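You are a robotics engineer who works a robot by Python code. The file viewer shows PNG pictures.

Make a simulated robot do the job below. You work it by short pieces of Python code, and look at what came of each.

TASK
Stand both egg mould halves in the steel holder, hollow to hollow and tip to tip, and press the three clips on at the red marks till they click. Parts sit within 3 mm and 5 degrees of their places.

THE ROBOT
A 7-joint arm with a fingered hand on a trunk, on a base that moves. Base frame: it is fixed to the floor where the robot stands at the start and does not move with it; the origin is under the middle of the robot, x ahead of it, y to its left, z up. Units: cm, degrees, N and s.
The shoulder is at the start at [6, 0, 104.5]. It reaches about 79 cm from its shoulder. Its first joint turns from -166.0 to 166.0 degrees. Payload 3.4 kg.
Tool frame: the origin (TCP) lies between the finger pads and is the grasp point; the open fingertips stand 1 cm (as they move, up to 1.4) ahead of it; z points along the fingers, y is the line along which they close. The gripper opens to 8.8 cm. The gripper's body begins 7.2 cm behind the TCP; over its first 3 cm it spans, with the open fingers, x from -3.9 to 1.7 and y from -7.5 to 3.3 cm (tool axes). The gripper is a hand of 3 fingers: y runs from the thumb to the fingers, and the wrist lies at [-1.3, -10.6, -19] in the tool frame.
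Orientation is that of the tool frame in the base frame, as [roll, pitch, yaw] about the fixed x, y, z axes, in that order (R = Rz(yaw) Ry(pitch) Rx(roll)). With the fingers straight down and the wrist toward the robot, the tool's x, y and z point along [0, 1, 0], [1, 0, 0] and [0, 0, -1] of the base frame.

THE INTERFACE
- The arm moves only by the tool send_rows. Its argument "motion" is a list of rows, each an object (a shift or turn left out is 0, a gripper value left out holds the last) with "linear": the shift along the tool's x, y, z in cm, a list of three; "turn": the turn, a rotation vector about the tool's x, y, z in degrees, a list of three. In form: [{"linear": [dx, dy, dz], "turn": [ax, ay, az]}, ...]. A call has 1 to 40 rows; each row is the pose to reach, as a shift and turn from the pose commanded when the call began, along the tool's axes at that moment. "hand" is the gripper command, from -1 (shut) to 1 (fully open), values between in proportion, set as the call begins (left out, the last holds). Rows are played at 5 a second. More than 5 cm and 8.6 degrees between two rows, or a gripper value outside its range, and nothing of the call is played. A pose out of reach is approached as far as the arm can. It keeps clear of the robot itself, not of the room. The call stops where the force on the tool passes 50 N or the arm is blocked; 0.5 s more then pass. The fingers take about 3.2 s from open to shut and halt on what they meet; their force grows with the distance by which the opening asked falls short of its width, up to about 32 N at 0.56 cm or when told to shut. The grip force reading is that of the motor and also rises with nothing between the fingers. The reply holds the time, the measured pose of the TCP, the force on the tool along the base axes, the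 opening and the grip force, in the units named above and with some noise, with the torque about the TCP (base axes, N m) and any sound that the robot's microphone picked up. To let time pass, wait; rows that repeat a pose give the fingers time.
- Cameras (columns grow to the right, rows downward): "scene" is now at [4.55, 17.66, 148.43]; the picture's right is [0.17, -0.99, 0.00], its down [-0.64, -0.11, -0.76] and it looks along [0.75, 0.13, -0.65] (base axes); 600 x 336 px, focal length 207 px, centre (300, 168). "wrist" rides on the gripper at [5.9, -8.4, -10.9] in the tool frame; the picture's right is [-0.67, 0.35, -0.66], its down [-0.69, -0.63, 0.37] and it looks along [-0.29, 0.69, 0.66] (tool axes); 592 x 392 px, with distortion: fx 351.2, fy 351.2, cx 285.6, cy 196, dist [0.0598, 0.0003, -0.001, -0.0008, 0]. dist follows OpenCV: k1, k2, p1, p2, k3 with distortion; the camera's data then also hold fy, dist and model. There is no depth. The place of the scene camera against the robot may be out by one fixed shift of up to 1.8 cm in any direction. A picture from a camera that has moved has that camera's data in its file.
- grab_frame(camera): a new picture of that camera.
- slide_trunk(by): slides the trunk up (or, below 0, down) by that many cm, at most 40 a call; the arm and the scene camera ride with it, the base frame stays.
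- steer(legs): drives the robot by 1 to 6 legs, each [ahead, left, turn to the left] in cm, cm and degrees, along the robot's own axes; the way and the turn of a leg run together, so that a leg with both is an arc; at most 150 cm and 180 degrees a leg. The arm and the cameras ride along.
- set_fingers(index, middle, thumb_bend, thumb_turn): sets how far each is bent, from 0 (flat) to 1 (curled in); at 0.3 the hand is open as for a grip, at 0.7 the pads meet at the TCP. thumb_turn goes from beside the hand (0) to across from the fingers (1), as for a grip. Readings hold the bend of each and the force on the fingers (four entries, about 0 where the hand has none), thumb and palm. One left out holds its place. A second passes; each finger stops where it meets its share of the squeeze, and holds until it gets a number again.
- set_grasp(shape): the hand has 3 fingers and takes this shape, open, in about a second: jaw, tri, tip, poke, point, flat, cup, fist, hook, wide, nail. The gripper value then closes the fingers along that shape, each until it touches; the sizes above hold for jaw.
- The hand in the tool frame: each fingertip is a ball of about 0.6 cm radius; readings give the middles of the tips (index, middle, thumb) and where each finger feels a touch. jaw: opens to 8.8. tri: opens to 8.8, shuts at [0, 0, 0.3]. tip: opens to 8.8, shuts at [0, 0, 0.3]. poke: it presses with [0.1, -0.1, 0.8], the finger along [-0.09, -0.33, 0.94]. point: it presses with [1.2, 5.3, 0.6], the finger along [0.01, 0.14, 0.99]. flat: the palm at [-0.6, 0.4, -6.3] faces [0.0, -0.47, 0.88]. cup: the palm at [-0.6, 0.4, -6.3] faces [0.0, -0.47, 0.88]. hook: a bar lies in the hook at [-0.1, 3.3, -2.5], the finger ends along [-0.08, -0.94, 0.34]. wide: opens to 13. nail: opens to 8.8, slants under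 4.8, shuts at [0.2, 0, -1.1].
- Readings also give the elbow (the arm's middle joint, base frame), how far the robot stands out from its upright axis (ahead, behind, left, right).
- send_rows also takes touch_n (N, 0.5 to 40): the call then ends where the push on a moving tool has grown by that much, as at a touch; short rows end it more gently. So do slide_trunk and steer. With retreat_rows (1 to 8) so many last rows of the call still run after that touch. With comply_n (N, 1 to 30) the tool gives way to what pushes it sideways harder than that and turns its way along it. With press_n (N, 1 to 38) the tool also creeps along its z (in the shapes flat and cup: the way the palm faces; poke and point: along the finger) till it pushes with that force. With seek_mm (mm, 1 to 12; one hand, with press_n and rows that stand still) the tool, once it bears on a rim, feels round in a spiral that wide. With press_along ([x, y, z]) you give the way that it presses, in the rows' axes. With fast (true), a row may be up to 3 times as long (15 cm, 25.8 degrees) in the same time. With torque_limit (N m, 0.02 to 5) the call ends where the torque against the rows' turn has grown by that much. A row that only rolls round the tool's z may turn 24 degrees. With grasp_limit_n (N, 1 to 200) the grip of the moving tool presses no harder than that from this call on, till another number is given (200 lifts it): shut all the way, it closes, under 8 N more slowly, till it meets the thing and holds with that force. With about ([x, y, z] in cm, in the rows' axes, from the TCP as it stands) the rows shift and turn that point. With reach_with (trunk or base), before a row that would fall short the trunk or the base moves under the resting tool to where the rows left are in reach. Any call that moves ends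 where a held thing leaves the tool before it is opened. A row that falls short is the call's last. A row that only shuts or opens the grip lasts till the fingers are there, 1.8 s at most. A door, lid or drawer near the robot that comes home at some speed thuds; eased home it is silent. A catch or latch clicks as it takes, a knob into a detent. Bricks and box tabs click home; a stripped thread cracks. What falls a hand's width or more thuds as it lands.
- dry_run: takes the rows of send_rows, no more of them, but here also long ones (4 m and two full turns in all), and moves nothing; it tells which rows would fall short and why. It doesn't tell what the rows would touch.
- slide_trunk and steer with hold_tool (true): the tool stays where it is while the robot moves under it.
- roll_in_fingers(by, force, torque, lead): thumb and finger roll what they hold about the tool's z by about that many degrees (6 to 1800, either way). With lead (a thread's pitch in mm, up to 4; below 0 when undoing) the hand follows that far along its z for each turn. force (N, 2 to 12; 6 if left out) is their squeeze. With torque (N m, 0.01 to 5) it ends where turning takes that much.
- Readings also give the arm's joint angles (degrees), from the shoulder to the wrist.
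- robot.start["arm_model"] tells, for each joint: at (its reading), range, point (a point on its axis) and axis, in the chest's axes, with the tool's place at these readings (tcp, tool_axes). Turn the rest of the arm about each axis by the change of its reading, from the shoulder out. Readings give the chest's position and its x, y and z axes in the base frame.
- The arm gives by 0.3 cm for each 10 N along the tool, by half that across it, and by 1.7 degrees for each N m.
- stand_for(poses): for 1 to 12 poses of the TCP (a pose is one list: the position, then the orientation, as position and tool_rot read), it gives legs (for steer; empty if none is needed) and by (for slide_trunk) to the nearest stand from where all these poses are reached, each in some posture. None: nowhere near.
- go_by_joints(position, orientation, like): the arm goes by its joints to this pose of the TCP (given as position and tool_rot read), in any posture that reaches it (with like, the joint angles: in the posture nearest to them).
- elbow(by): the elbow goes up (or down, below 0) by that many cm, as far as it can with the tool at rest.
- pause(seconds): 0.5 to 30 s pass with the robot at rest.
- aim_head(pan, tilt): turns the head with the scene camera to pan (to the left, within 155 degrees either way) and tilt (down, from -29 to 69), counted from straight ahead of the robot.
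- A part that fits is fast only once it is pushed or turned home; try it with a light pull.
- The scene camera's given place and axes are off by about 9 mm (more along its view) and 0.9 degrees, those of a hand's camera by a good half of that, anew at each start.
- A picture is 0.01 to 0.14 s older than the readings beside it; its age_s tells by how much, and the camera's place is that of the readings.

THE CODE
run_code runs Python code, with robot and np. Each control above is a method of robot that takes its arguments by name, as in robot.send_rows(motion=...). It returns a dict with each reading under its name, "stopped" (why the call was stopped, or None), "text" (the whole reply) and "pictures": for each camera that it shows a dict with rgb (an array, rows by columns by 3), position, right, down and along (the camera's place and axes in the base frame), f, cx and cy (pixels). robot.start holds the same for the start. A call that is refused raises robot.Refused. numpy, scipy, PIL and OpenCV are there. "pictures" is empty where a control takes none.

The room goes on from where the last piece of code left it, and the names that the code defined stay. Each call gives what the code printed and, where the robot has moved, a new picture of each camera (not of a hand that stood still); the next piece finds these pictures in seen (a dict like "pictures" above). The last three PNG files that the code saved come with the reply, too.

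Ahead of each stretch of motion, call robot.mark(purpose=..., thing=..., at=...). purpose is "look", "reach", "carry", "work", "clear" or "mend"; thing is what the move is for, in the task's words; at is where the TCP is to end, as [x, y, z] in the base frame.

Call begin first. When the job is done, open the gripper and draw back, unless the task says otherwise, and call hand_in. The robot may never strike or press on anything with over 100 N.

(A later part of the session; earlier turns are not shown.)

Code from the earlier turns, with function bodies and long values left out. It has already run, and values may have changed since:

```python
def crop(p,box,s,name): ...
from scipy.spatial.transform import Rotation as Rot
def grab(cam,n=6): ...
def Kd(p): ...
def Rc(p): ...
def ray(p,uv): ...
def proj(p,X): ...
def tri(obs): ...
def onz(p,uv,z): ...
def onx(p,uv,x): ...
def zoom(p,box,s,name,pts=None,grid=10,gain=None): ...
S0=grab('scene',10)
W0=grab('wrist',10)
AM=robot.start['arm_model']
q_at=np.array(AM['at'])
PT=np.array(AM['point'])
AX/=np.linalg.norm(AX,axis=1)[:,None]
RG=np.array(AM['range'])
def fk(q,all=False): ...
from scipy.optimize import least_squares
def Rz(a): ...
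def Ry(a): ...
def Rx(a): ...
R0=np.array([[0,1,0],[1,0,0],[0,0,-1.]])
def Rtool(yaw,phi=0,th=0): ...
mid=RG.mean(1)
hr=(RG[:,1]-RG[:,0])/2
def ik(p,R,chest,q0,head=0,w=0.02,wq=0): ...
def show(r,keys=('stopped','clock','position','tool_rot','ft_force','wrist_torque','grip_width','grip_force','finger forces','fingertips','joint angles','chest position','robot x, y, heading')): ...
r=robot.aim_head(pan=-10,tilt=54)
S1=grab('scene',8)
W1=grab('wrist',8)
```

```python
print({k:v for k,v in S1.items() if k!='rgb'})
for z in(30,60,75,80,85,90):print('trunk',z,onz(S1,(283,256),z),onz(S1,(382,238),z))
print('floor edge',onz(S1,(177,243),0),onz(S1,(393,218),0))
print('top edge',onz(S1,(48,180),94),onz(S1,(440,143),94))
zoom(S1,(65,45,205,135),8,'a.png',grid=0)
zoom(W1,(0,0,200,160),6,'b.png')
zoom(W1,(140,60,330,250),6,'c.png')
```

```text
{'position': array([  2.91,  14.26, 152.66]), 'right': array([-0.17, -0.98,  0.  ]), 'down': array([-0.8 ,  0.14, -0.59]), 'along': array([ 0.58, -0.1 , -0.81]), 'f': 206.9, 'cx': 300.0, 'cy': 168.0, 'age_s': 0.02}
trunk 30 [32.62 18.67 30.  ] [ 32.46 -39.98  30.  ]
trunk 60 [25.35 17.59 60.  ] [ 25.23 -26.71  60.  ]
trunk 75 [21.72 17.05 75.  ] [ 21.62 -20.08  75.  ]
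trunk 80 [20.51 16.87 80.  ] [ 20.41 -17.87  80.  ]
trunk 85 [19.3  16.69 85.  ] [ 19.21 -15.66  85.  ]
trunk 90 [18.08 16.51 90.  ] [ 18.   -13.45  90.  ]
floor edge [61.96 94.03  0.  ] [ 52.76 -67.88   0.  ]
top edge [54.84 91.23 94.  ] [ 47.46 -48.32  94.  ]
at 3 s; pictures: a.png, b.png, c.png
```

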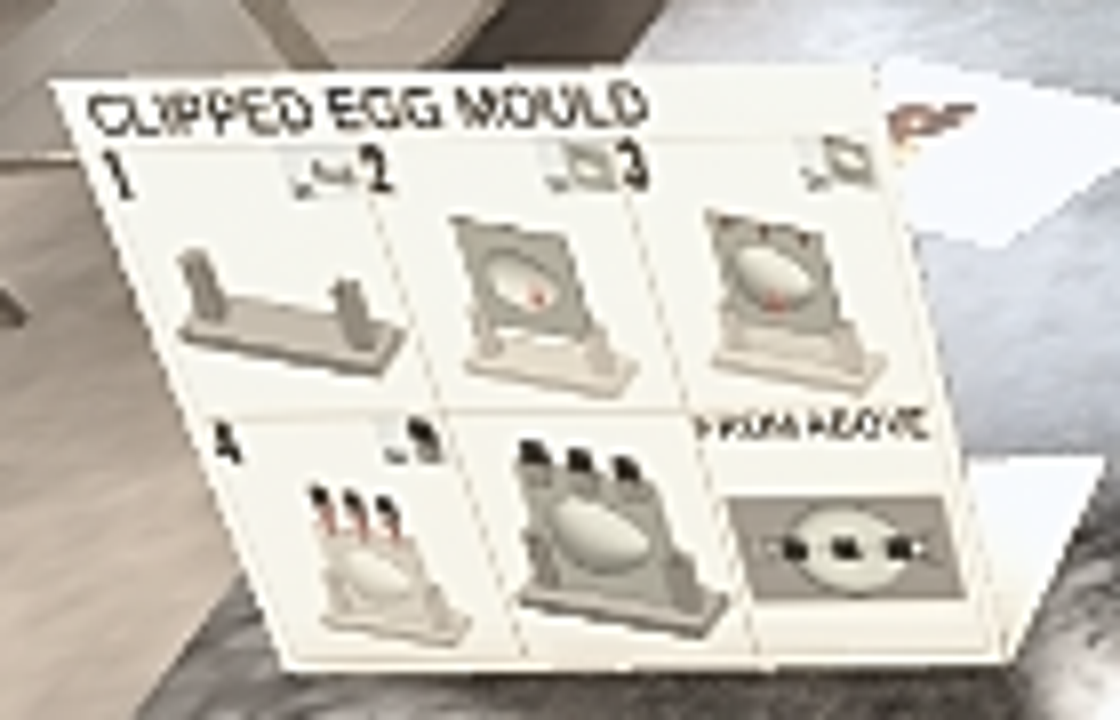

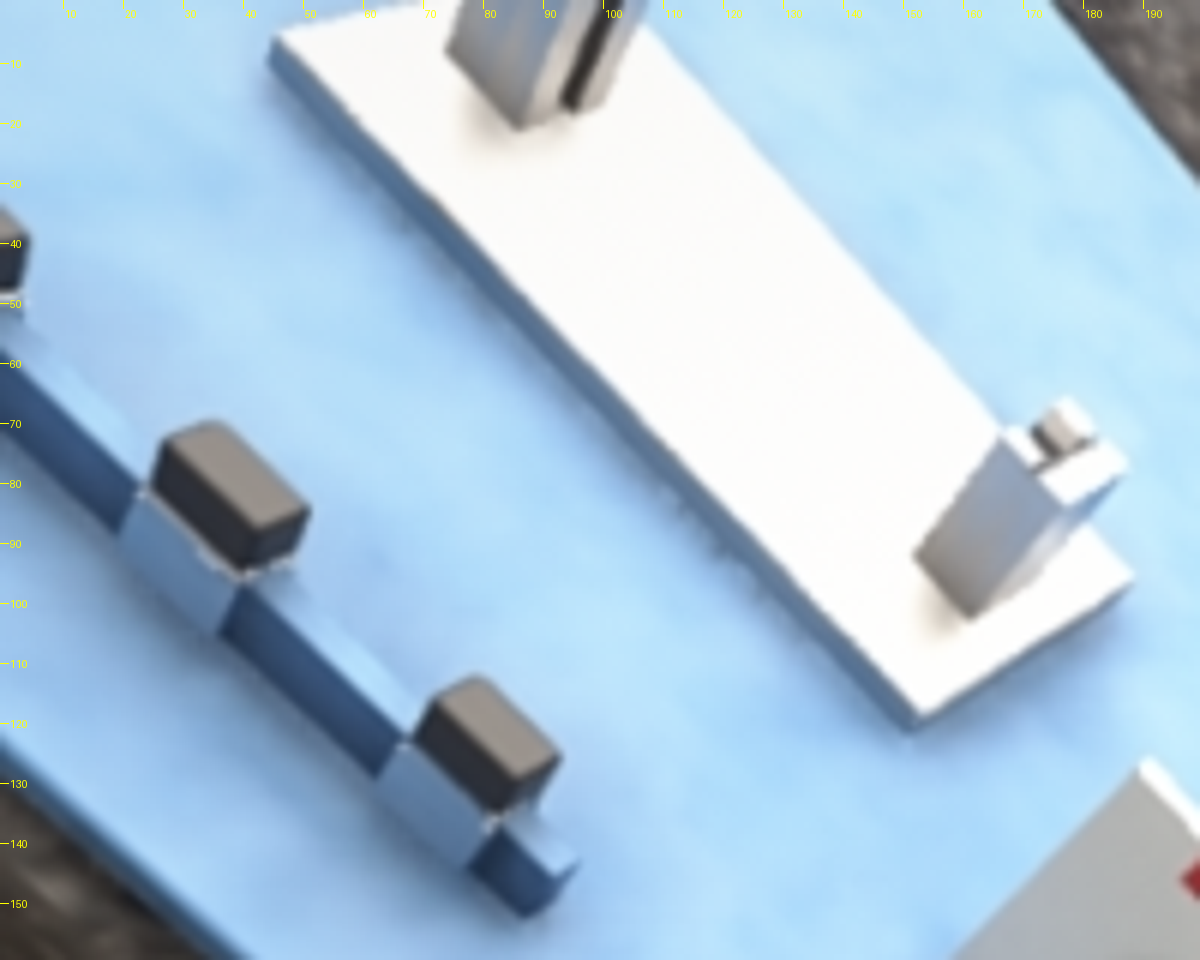

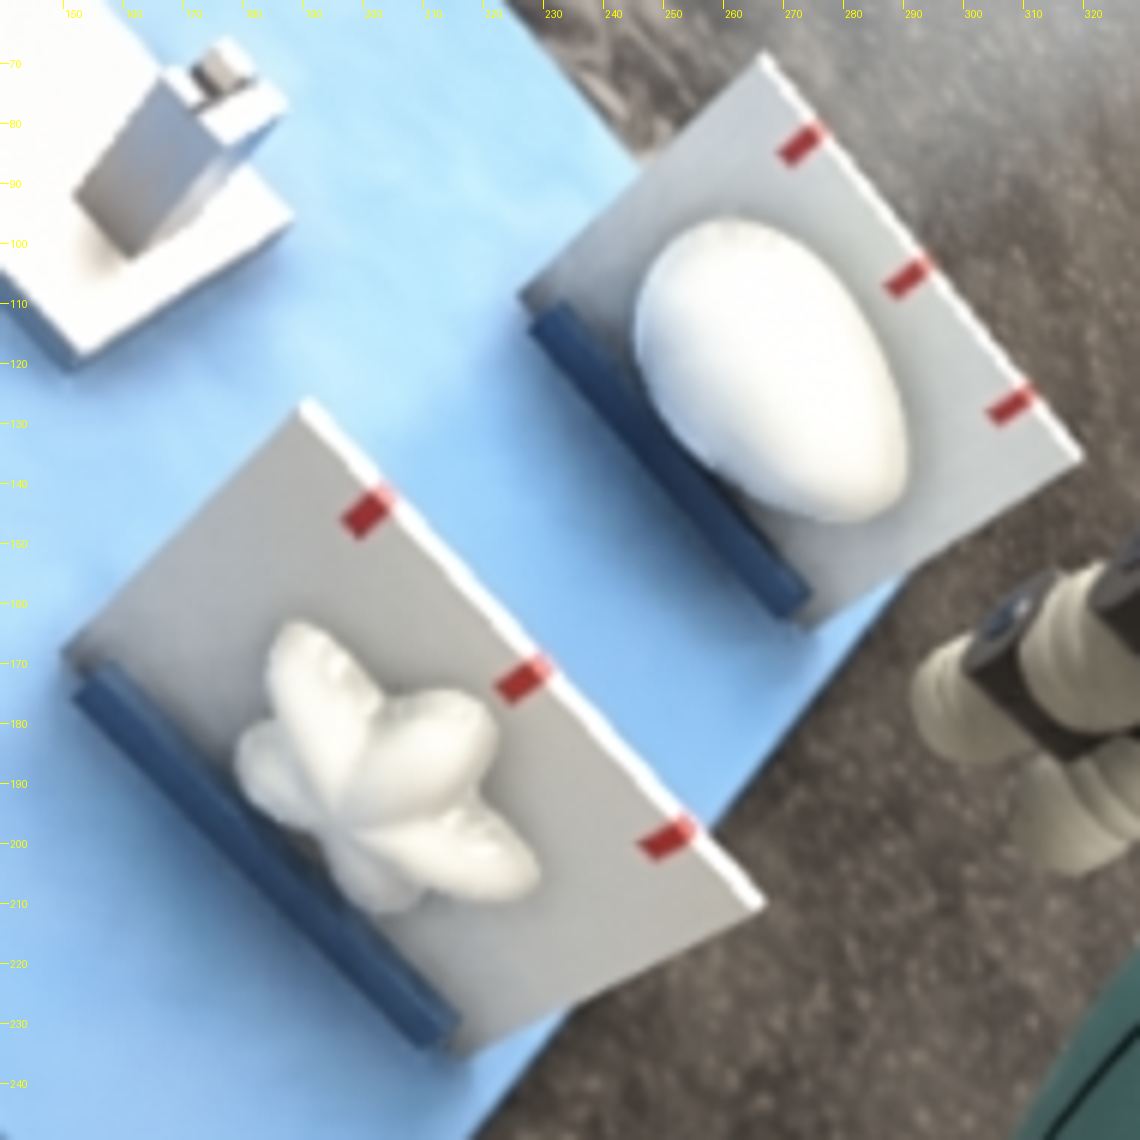

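```python
for bx,by in((20,0),(20,4),(21,4),(20,8)):
    ch=np.array([bx,by,111.])
    print('base',bx,by)
    for phi in (-10,-15,-20):
        for z in(104.5,110):
            q,e=ik([64.8,24,z],Rtool(176,phi),ch,np.array([10,40,-30,50,-20,100,-120.]))
            print(phi,z,q.round(),round(e,2))
    for p in([83,-17,105],[83,-17,113],[59,4,97],[72.5,4,107]):
        q,e=ik(p,Rtool(-4),ch,q_at);print(p,q.round(),round(e,2))
```

```text
base 20 0
-10 104.5 [ -10.   54.   30.   48.    5.  108. -144.] 0.0
-10 110 [  -8.   54.   41.   40.    0.  115. -138.] 0.38
-15 104.5 [ -11.   50.   23.   53.   14.  104. -151.] 0.0
-15 110 [ -12.   50.   24.   43.   14.  114. -146.] 0.0
-20 104.5 [  -5.   49.   31.   57.   12.  101. -152.] 0.0
-20 110 [  -7.   48.   28.   48.   15.  109. -149.] 0.0
[83, -17, 105] [ 20.  38.  -1.  68.  17.  39. -27.] 0.0
[83, -17, 113] [ 21.  37.   1.  56.  11.  52. -21.] 0.0
[59, 4, 97] [  4.  -8.  13. 147. -51.   8.  62.] 0.13
[72.5, 4, 107] [ -7.   7.  -1. 109. -12.  28.  18.] 0.0
base 20 4
-10 104.5 [  -4.   49.   31.   57.    5.  106. -148.] 0.0
-10 110 [  -2.   50.   41.   47.   -0.  115. -142.] 0.0
-15 104.5 [   6.   51.   45.   60.   -1.  103. -147.] 0.0
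-15 110 [   1.   48.   40.   52.    4.  112. -146.] 0.0
-20 104.5 [   7.   49.   42.   63.    4.  100. -152.] 0.0
-20 110 [   1.   45.   34.   56.   11.  109. -152.] 0.0
[83, -17, 105] [ 23.  42.  -3.  61.  22.  43. -32.] 0.0
[83, -17, 113] [ 25.  42.   0.  47.  15.  57. -25.] 0.0
[59, 4, 97] [-35. -10. -35. 147. -57.   8.  56.] 0.31
[72.5, 4, 107] [  6.   7.   6. 109.  -6.  27.   8.] 0.0
base 21 4
-10 104.5 [  -1.   47.   34.   61.    3.  104. -147.] 0.0
-10 110 [  -4.   45.   31.   53.    7.  113. -145.] 0.0
-15 104.5 [   1.   45.   33.   65.    8.  101. -152.] 0.0
-15 110 [  -1.   43.   32.   57.   10.  110. -149.] 0.0
-20 104.5 [   9.   47.   45.   68.    4.   98. -152.] 0.0
-20 110 [   7.   44.   43.   61.    7.  106. -149.] 0.0
[83, -17, 105] [ 23.  40.  -3.  66.  23.  42. -34.] 0.0
[83, -17, 113] [ 25.  39.  -1.  52.  16.  55. -27.] 0.0
[59, 4, 97] [-46. -13. -46. 147. -58.  13.  56.] 0.98
[72.5, 4, 107] [ -3.   4.  -4. 112.  -4.  27.   6.] 0.0
base 20 8
-10 104.5 [   5.   47.   36.   63.    1.  106. -151.] 0.0
-10 110 [   7.   48.   46.   54.   -3.  114. -144.] 0.0
-15 104.5 [  10.   47.   41.   65.    1.  103. -153.] 0.0
-15 110 [   9.   46.   45.   58.    1.  111. -149.] 0.0
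-20 104.5 [  17.   49.   50.   68.   -1.  101. -153.] 0.0
-20 110 [  14.   46.   48.   60.    3.  109. -151.] 0.0
[83, -17, 105] [ 30.  48.   3.  52.  18.  47. -33.] 0.0
[83, -17, 113] [ 30.  51.   2.  31.  14.  64. -27.] 0.0
[59, 4, 97] [ -6.  -8. -17. 147.  29.   5. -36.] 0.02
[72.5, 4, 107] [ 12.   7.   5. 109.   3.  27.  -5.] 0.0
at 3 s; pictures: none, as the robot has not moved
```

```python
robot.mark(purpose='reach',thing='near left egg mould half',at=[64.5,24,105])
r=robot.steer(legs=[[19,4,0]]);show(r);print(r['text'])
S2=grab('scene',8);W2=grab('wrist',8)
zoom(S2,(200,90,400,220),6,'a.png')
```

```text
stopped: None; clock: 4.3; position: [62.73, -12.16, 124.95]; tool_rot: [179.9, 0.0, 89.8]; ft_force: [0.2, 0.9, 0.7]; wrist_torque: [0.04, 0.0, 0.0]; grip_width: 8.76; grip_force: 0.0; finger forces: [0.0, 0.1, 0.1, 0.1, 0.0, 0.0]; fingertips: [[0.5, 4.86, 0.22], [-0.96, 5.01, 0.31], [0.05, -4.99, 0.11]]; joint angles: [28.0, -3.9, -4.5, 88.0, 20.6, 65.0, -36.1]; chest position: [19.04, 3.88, 111.01]; robot x, y, heading: [19.03, 3.93, -0.1]
clock: 4.3
position: [62.73, -12.16, 124.95]
tool_rot: [179.9, 0.0, 89.8]
ft_force: [0.2, 0.9, 0.7]
wrist_torque: [0.04, 0.0, 0.0]
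grip_width: 8.76
grip_force: 0.0
shape: jaw
bend: [0.3, 0.3, 0.3, 0.97]
finger forces: [0.0, 0.1, 0.1, 0.1, 0.0, 0.0]
fingertips: [[0.5, 4.86, 0.22], [-0.96, 5.01, 0.31], [0.05, -4.99, 0.11]]
joint angles: [28.0, -3.9, -4.5, 88.0, 20.6, 65.0, -36.1]
elbow: [26.5, 2.89, 137.03]
trunk travel left (down, up): [-58.4, 0.6]
robot x, y, heading: [19.03, 3.93, -0.1]
stands out: [49.9, 25.9, 25.8, 25.8]
chest position: [19.04, 3.88, 111.01]
chest axes: [[1.0, -0.0012, 0.0014], [0.0012, 1.0, -0.0001], [-0.0014, 0.0001, 1.0]]
head pan, tilt: [-10.0, 53.9]
at 4 s; pictures: scene, wrist, a.png
```

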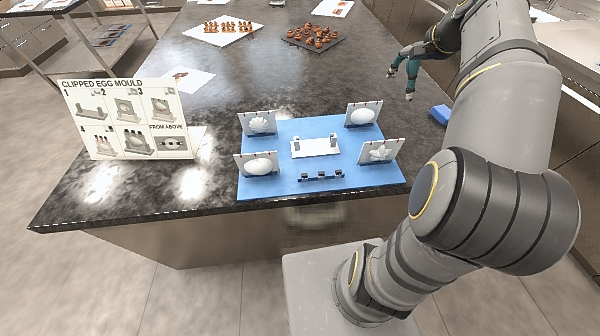

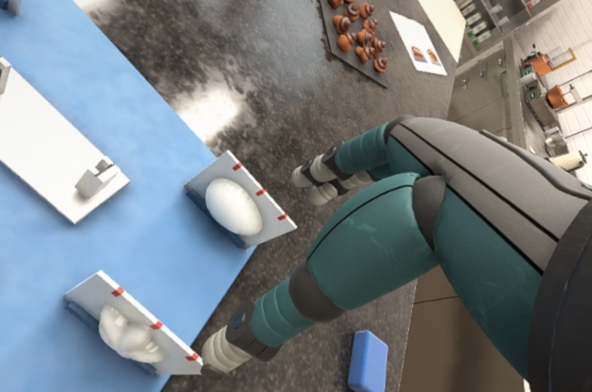

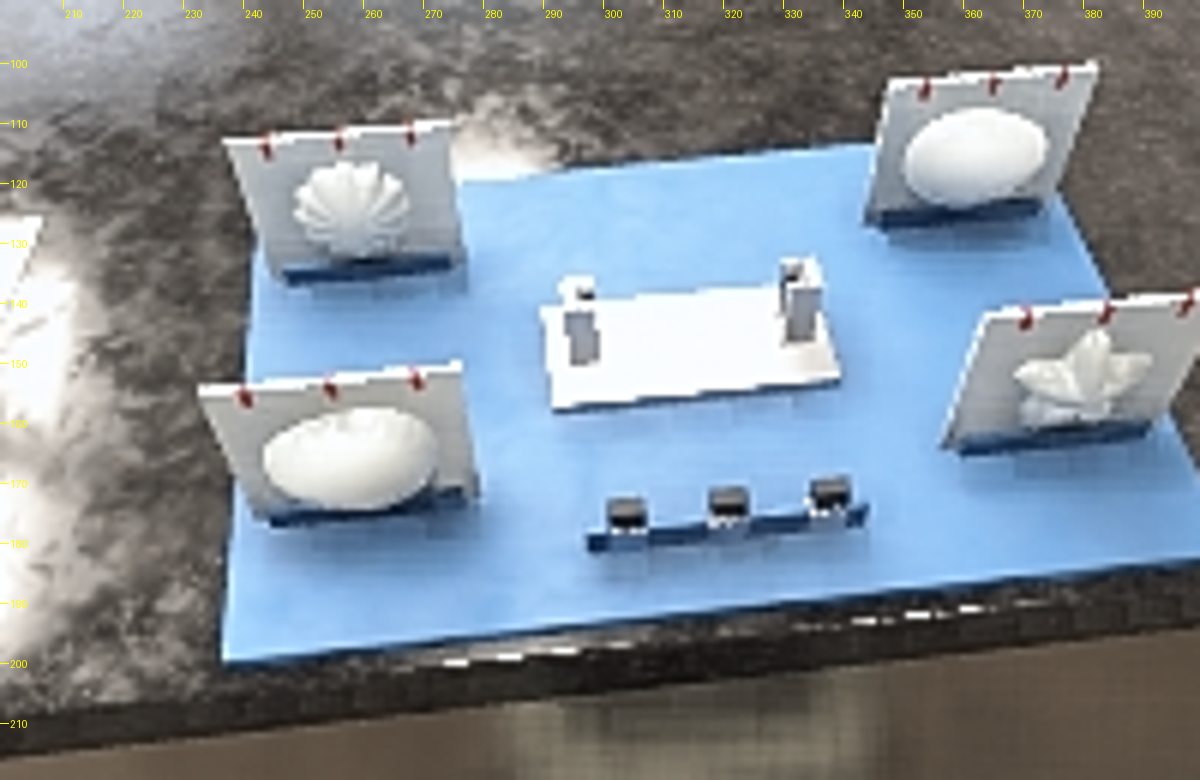

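```python
def pose(r): return np.array(r['position'],float),Rot.from_euler('xyz',r['tool_rot'],degrees=True).as_matrix()
def orth(M):
    u,s,v=np.linalg.svd(M);return u@v
fr=[robot.grab_frame(camera='wrist') for i in range(20)]
print(fr[0].keys())
print(np.std([f['position'] for f in fr],0),np.std([f['pictures']['wrist']['position'] for f in fr],0))
pm=np.mean([pose(f)[0] for f in fr],0);Rm=orth(np.mean([pose(f)[1] for f in fr],0))
CT=Rm.T@(W2['position']-pm);CR=orth(Rc(W2))@Rm
np.set_printoptions(precision=3,suppress=True)
print(pm,CT,CR)
def toolof(w):
    R=orth(Rc(w)).T@CR; return w['position']-R@CT,R
def camat(p,R):
    w=dict(W2);w['position']=np.array(p)+R@CT;M=CR@R.T;w['right'],w['down'],w['along']=M;return w
keyp={'postL':[72.8,11,100.5],'postR':[72,-2.5,100.5],'clipR':[59.5,-1,98],'clipL':[60,10,98],'A_tl':[64.7,31,105.7],'A_tr':[64,18,105.7],'A_bl':[64.7,31,94.7],'B':[82,-17,105.7],'Sh':[84,23,105.7]}
for p,yaw,phi in(([62,0,119],25,-3),([62,2,117],30,-3),([62,4,117],45,-5),([63,12,114],95,-10),([63,16,112],130,-15),([64.5,22,110],176,-20)):
    w=camat(p,Rtool(yaw,phi));print(p,yaw,{k:proj(w,v)[0].round().tolist() for k,v in keyp.items()})
zoom(W2,(60,130,310,392),4,'a.png')
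```

```text
dict_keys(['stopped', 'text', 'taken', 'pictures'])
Traceback (most recent call last):
  File "code11", line 7, in <module>
    print(np.std([f['position'] for f in fr],0),np.std([f['pictures']['wrist']['position'] for f in fr],0))
                  ~^^^^^^^^^^^^
KeyError: 'position'
at 4 s; pictures: none, as the robot has not moved
```

```python
print(fr[0]['text'],fr[0]['taken'])
pm,Rm=pose(r)
np.set_printoptions(precision=3,suppress=True)
CT2=Rm.T@(W2['position']-pm);CR2=orth(Rc(W2))@Rm
p0,R0m=pose(robot.start)
CT0=R0m.T@(W0['position']-p0);CR0=orth(Rc(W0))@R0m
print(CT0,CT2,CR0,CR2)
CT=(CT0+CT2)/2;CR=orth(CR0+CR2)
def toolof(w):
    R=orth(Rc(w)).T@CR; return w['position']-R@CT,R
def camat(p,R):
    w=dict(W2);w['position']=np.array(p)+R@CT;M=CR@R.T;w['right'],w['down'],w['along']=M;return w
keyp={'postL':[72.8,11,100.5],'postR':[72,-2.5,100.5],'clipR':[59.5,-1,98],'clipL':[60,10,98],'A_tl':[64.7,31,105.7],'A_tr':[64,18,105.7],'A_bl':[64.7,31,94.7],'B':[82,-17,105.7],'Sh':[84,23,105.7]}
for p,yaw,phi in(([62,0,119],25,-3),([62,2,117],30,-3),([62,4,117],45,-5),([63,12,114],95,-10),([63,16,112],130,-15),([64.5,22,110],176,-20)):
    w=camat(p,Rtool(yaw,phi));print(p,yaw,{k:proj(w,v)[0].round().tolist() for k,v in keyp.items()})
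zoom(W2,(60,130,310,392),4,'a.png')
```

```text
taken 
[  5.925  -8.48  -10.9  ] [  5.891  -8.332 -10.905] [[-0.669  0.348 -0.657]
 [-0.686 -0.628  0.366]
 [-0.285  0.695  0.66 ]] [[-0.669  0.35  -0.656]
 [-0.687 -0.628  0.366]
 [-0.283  0.695  0.661]]
[62, 0, 119] 25 {'postL': [170.0, 155.0], 'postR': [222.0, 283.0], 'clipR': [68.0, 351.0], 'clipL': [11.0, 212.0], 'A_tl': [-31.0, -128.0], 'A_tr': [52.0, 55.0], 'A_bl': [-45.0, -11.0], 'B': [373.0, 354.0], 'Sh': [229.0, 22.0]}
[62, 2, 117] 30 {'postL': [200.0, 173.0], 'postR': [245.0, 309.0], 'clipR': [84.0, 375.0], 'clipL': [41.0, 224.0], 'A_tl': [38.0, -103.0], 'A_tr': [99.0, 69.0], 'A_bl': [9.0, 4.0], 'B': [400.0, 399.0], 'Sh': [265.0, 45.0]}
[62, 4, 117] 45 {'postL': [225.0, 214.0], 'postR': [239.0, 364.0], 'clipR': [60.0, 399.0], 'clipL': [67.0, 232.0], 'A_tl': [150.0, -33.0], 'A_tr': [159.0, 104.0], 'A_bl': [100.0, 43.0], 'B': [393.0, 519.0], 'Sh': [311.0, 109.0]}
[63, 12, 114] 95 {'postL': [202.0, 399.0], 'postR': [-24.0, 758.0], 'clipR': [-292.0, 527.0], 'clipL': [41.0, 285.0], 'A_tl': [304.0, 149.0], 'A_tr': [232.0, 228.0], 'A_bl': [229.0, 180.0], 'B': [-2867.0, 13773.0], 'Sh': [373.0, 352.0]}
[63, 16, 112] 130 {'postL': [26.0, 534.0], 'postR': [-2802.0, 2396.0], 'clipR': [-867.0, 282.0], 'clipL': [-29.0, 241.0], 'A_tl': [326.0, 261.0], 'A_tr': [213.0, 283.0], 'A_bl': [234.0, 269.0], 'B': [1357.0, -918.0], 'Sh': [313.0, 621.0]}
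[64.5, 22, 110] 176 {'postL': [-528.0, 271.0], 'postR': [-152410.0, -63711.0], 'clipR': [-415.0, -405.0], 'clipL': [-13.0, 33.0], 'A_tl': [284.0, 358.0], 'A_tr': [158.0, 196.0], 'A_bl': [163.0, 340.0], 'B': [996.0, 551.0], 'Sh': [-1313.0, 3015.0]}
at 4 s; pictures: a.png
```

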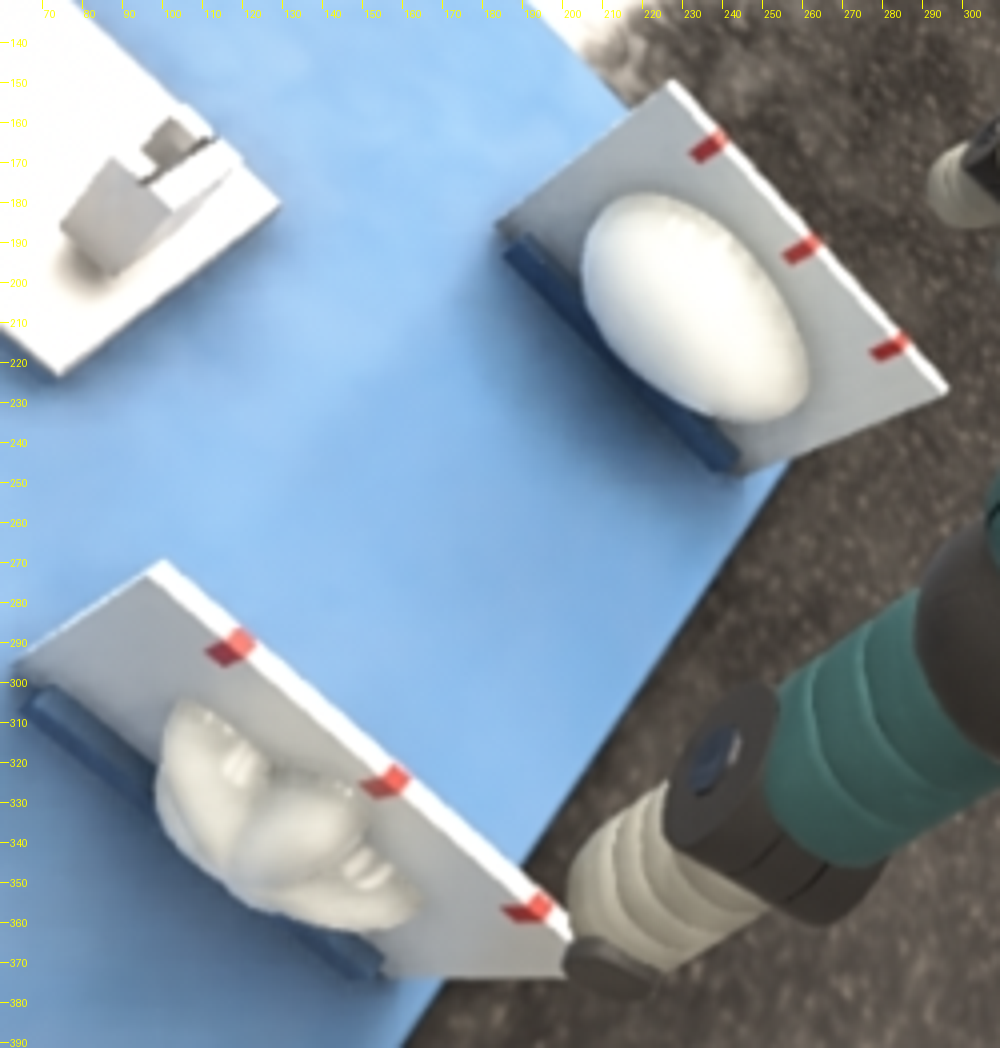

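```python
CT=np.array([5.9,-8.4,-10.9])
cmd=list(toolof(W2)); LOG=[]
def rows_for(poses):
    p,R=cmd
    return [{'linear':(R.T@(np.array(a)-p)).tolist(),'turn':Rot.from_matrix(R.T@B).as_rotvec(degrees=True).tolist()} for a,B in poses]
def interp(way,ds=3.0,da=7.0,start=None):
    p,R=start or cmd;out=[]
    for a,B in way:
        a=np.array(a,float);rv=Rot.from_matrix(R.T@B).as_rotvec()
        n=max(1,int(np.ceil(max(np.linalg.norm(a-p)/ds,np.degrees(np.linalg.norm(rv))/da)-1e-6)))
        out+=[(p+(a-p)*i/n,R@Rot.from_rotvec(rv*i/n).as_matrix()) for i in range(1,n+1)]
        p,R=a,B
    return out
def play(poses,hold=0,quiet=False,**kw):
    global last
    poses=poses+[poses[-1]]*hold
    r=robot.send_rows(motion=rows_for(poses),**kw)
    if r['stopped'] is None and 'press_n' not in kw and 'comply_n' not in kw: cmd[0],cmd[1]=np.array(poses[-1][0],float),poses[-1][1]
    else: cmd[0],cmd[1]=pose(r)
    last=r;LOG.append(r)
    if not quiet: show(r)
    return r
def go(way,ds=3.0,da=7.0,**kw): return play(interp(way,ds,da),**kw)
def dry(way,ds=5,da=10):
    r=robot.dry_run(motion=rows_for(interp(way,ds,da)));print(r['text'])
way=[([62,1,118],Rtool(30,-3)),([63,12,114],Rtool(95,-10)),([64.5,22,110],Rtool(176,-20))]
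dry(way)
robot.mark(purpose='reach',thing='near left egg mould half',at=[64.5,24,105])
r=go(way[:1])
W3=grab('wrist',8);print(toolof(W3)[0],Rot.from_matrix(toolof(W3)[1].T@cmd[1]).as_rotvec(degrees=True))
zoom(W3,(120,130,300,392),4,'a.png')
```

```text
every row is in reach
fingertips at the last pose, as now bent (base frame): [[59.6, 21.8, 109.6], [59.6, 23.2, 110.0], [69.5, 21.6, 109.8]]
stopped: None; clock: 6.6; position: [62.26, 0.82, 118.04]; tool_rot: [-179.9, 3.0, 120.1]; ft_force: [-0.6, 0.1, 0.0]; wrist_torque: [-0.02, 0.03, 0.02]; grip_width: 8.76; grip_force: 0.2; finger forces: [0.0, 0.0, 0.1, 0.0, 0.0, 0.1]; fingertips: [[0.5, 4.86, 0.22], [-0.96, 5.01, 0.31], [0.05, -4.99, 0.11]]; joint angles: [17.9, -11.4, 0.6, 108.0, 29.2, 58.5, -58.6]; chest position: [19.15, 4.04, 111.0]; robot x, y, heading: [19.01, 3.94, -0.1]
  EXTRA joints allow a turn about the tool's z of [170.0, -90.0]
[ 62.241   0.702 117.969] [-0.261 -0.051  0.151]
at 7 s; pictures: scene, wrist, a.png
```

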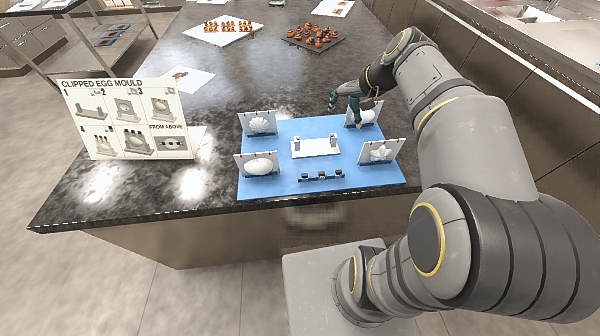

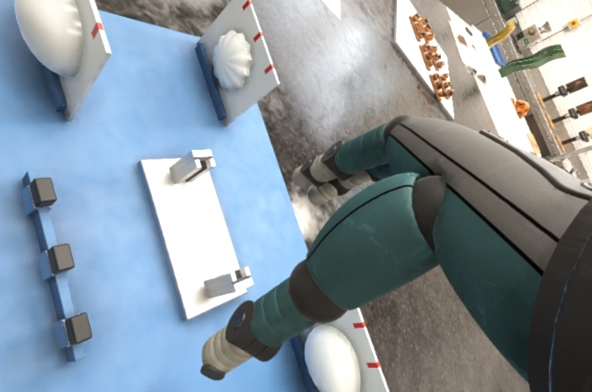

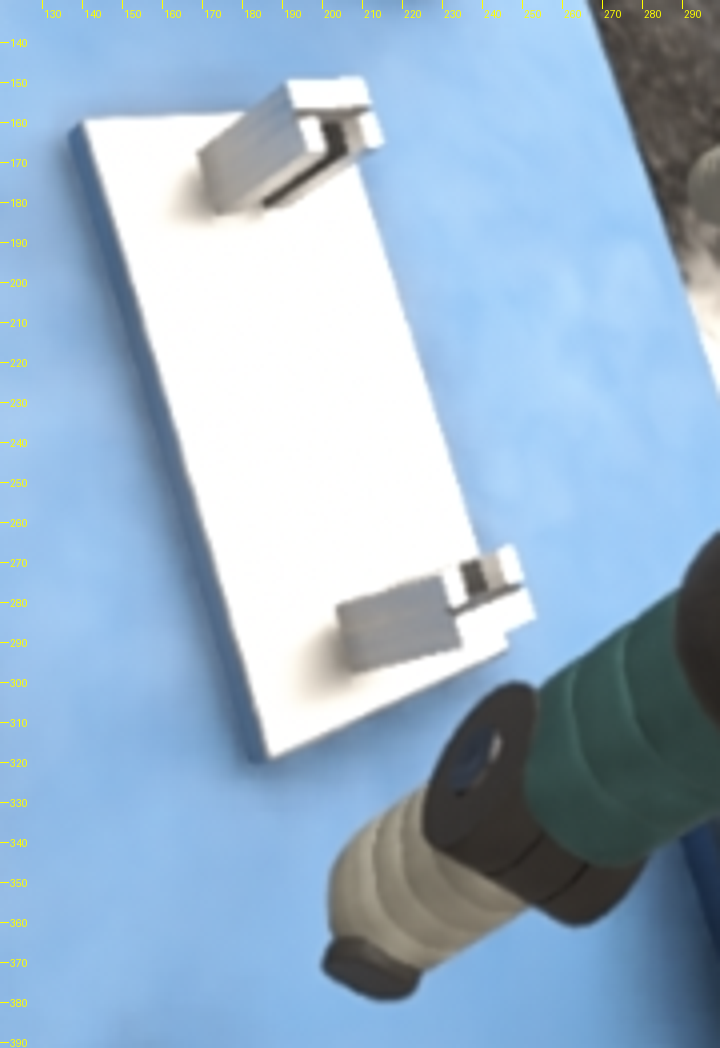

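```python
r=go([([62.5,11,114.5],Rtool(88,-10))],hand=0.3)
W4=grab('wrist',8);S4=grab('scene',6);print(toolof(W4)[0],Rot.from_matrix(toolof(W4)[1].T@cmd[1]).as_rotvec(degrees=True))
zoom(W4,(0,0,400,392),3,'a.png',grid=20)
```

```text
stopped: None; clock: 8.9; position: [62.46, 10.78, 114.39]; tool_rot: [-179.9, 10.0, 178.2]; ft_force: [0.3, -0.4, 1.2]; wrist_torque: [-0.05, -0.03, 0.0]; grip_width: 6.04; grip_force: 0.1; finger forces: [0.0, 0.1, 0.0, 0.0, 0.0, 0.1]; fingertips: [[0.46, 3.34, 0.33], [-0.88, 3.45, 0.26], [-0.01, -3.47, 0.34]]; joint angles: [8.0, 1.5, 1.9, 101.5, 39.3, 74.5, -107.6]; chest position: [19.17, 4.04, 111.0]; robot x, y, heading: [19.01, 3.94, -0.1]
  EXTRA joints allow a turn about the tool's z of [90.0, -100.0]
[ 62.537  10.772 114.384] [ 0.005 -0.046  0.044]
at 9 s; pictures: scene, wrist, a.png
```

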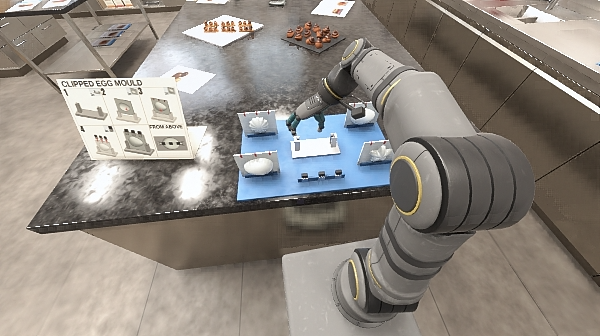

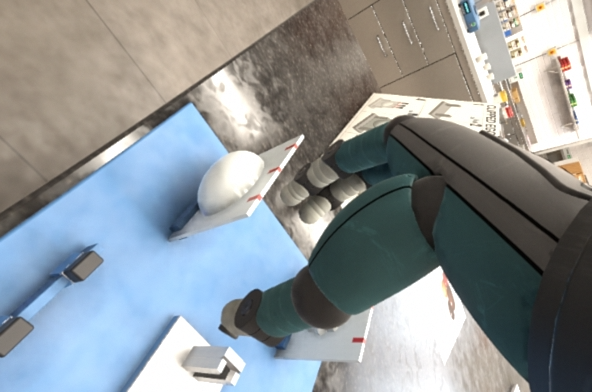

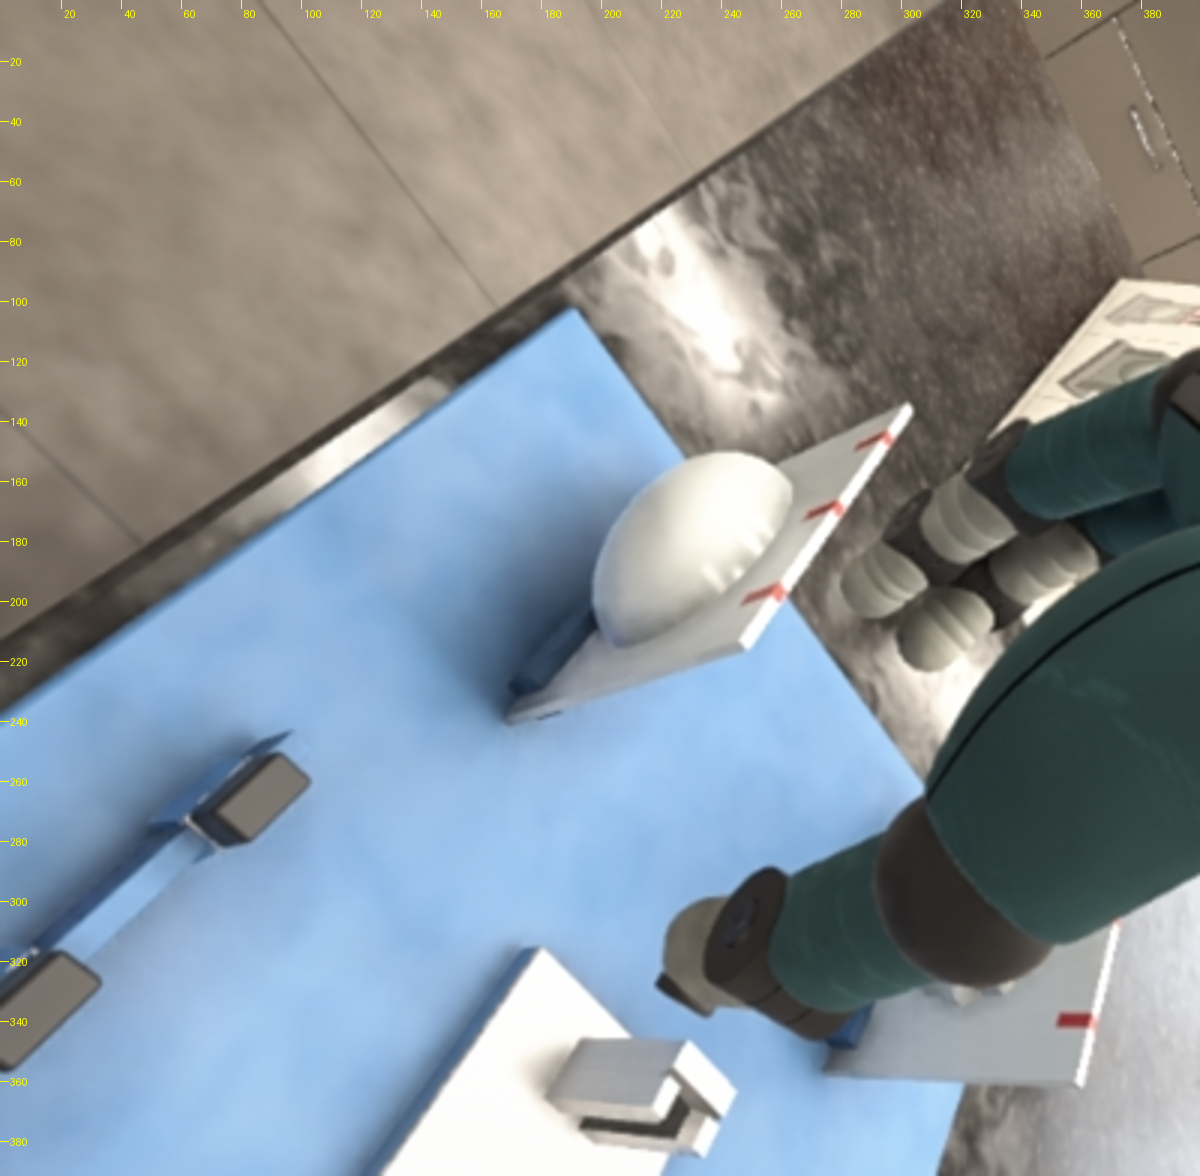

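```python
print(tri([(W3,(109.5,53)),(W4,(246.5,215))]))
print(tri([(W3,(141,159.3)),(W4,(179.7,315.3)),(W1,(45.8,5.3))]))
print(tri([(W0,(293.7,42.2)),(W1,(266.7,68.5)),(W2,(227,149.7))]))
print(tri([(W0,(349,116)),(W1,(319.5,135.7)),(W2,(295.7,227))]))
print(onz(W4,(302.3,134.5),105.5),onz(W4,(246.5,215),105.5))
```

```text
(array([ 63.279,  15.798, 109.368]), [[-5.2, 3.2], [6.0, 1.1]])
(array([71.253, 13.902, 94.658]), [[-2.8, 3.1], [2.4, 9.7], [-8.3, -5.7]])
(array([ 86.879, -10.326, 103.488]), [[-1.0, -0.7], [-0.7, -0.4], [2.1, 1.2]])
(array([ 85.999, -24.275, 103.288]), [[-1.1, -0.2], [-0.7, -0.5], [2.0, 0.9]])
[ 65.904  31.512 105.5  ] [ 65.062  18.862 105.5  ]
at 9 s; pictures: none, as the robot has not moved
```

```python
zoom(W3,(40,0,290,135),5,'a.png')
zoom(W3,(130,140,230,200),12,'b.png')
zoom(W3,(170,255,270,330),12,'c.png')
```

```text
at 9 s; pictures: a.png, b.png, c.png
```

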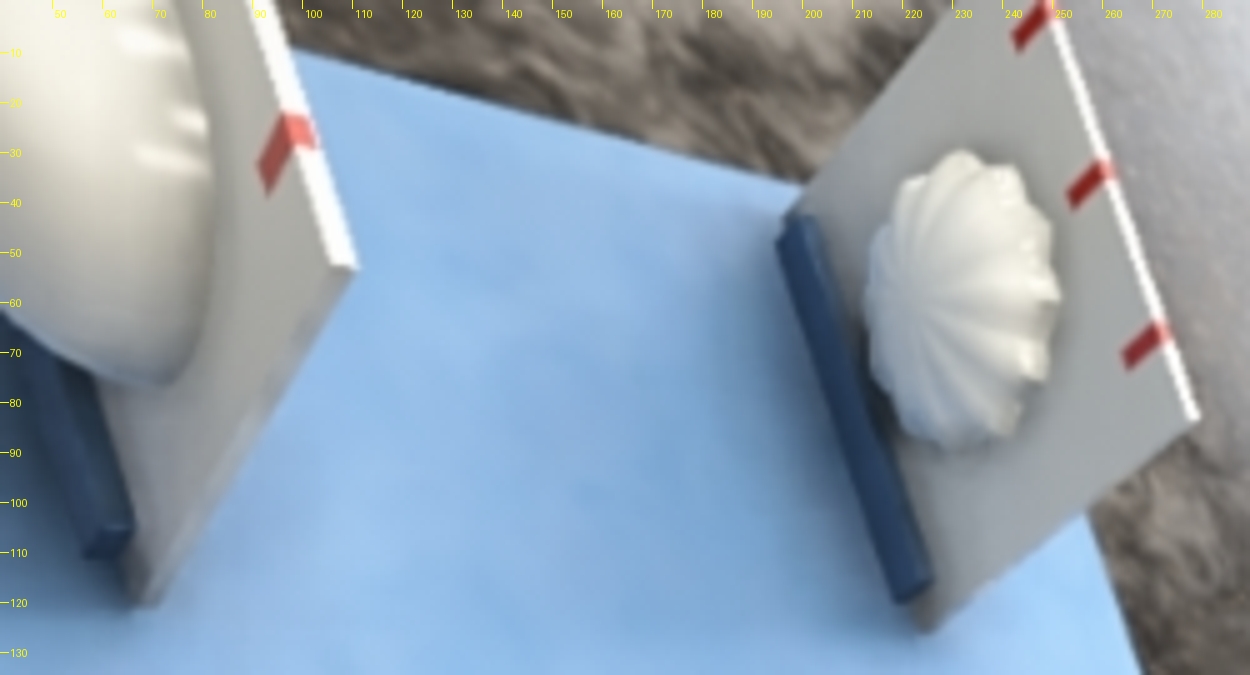

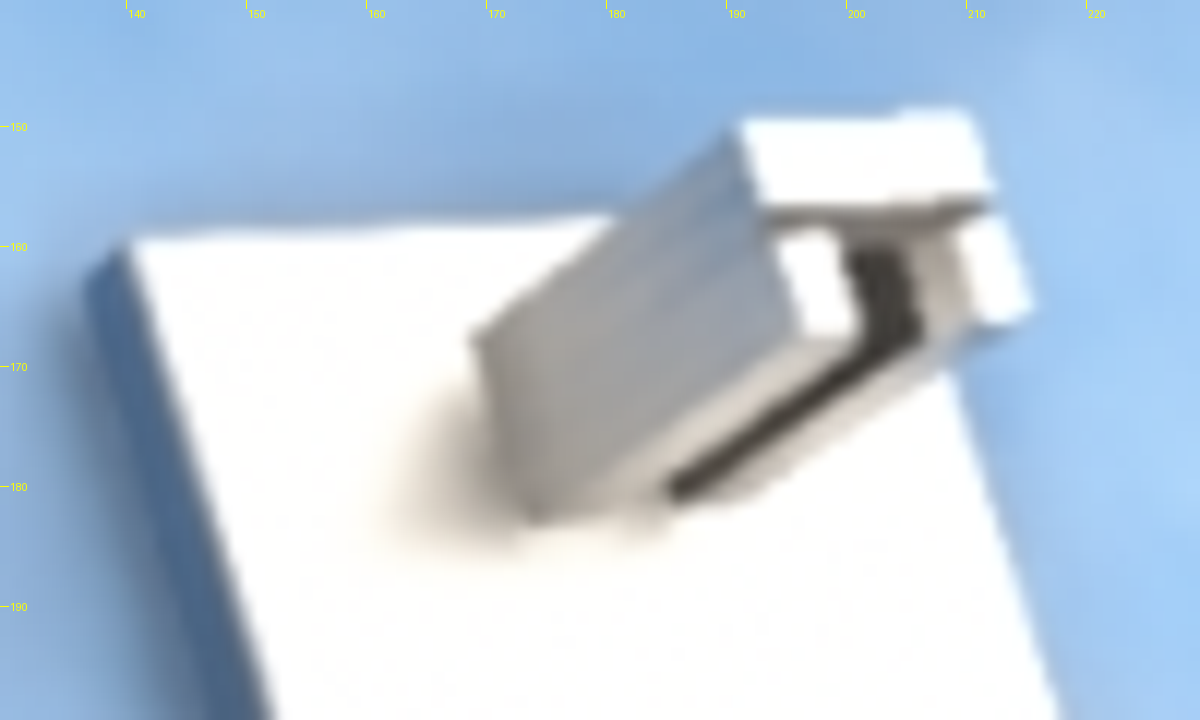

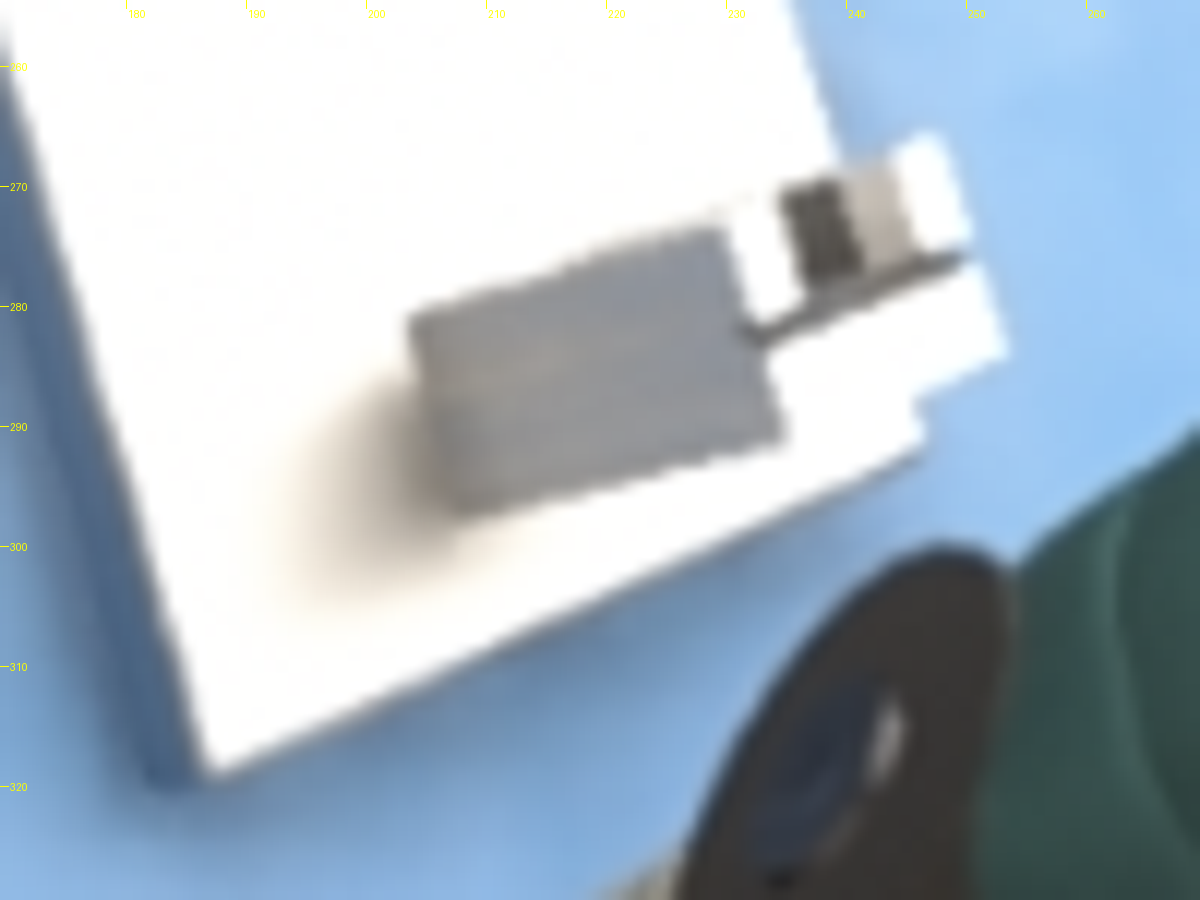

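```python
zoom(W4,(160,120,320,250),7,'a.png')
zoom(W4,(160,305,260,392),11,'b.png')
zoom(W4,(0,235,120,365),8,'c.png')
```

```text
at 9 s; pictures: a.png, b.png, c.png
```

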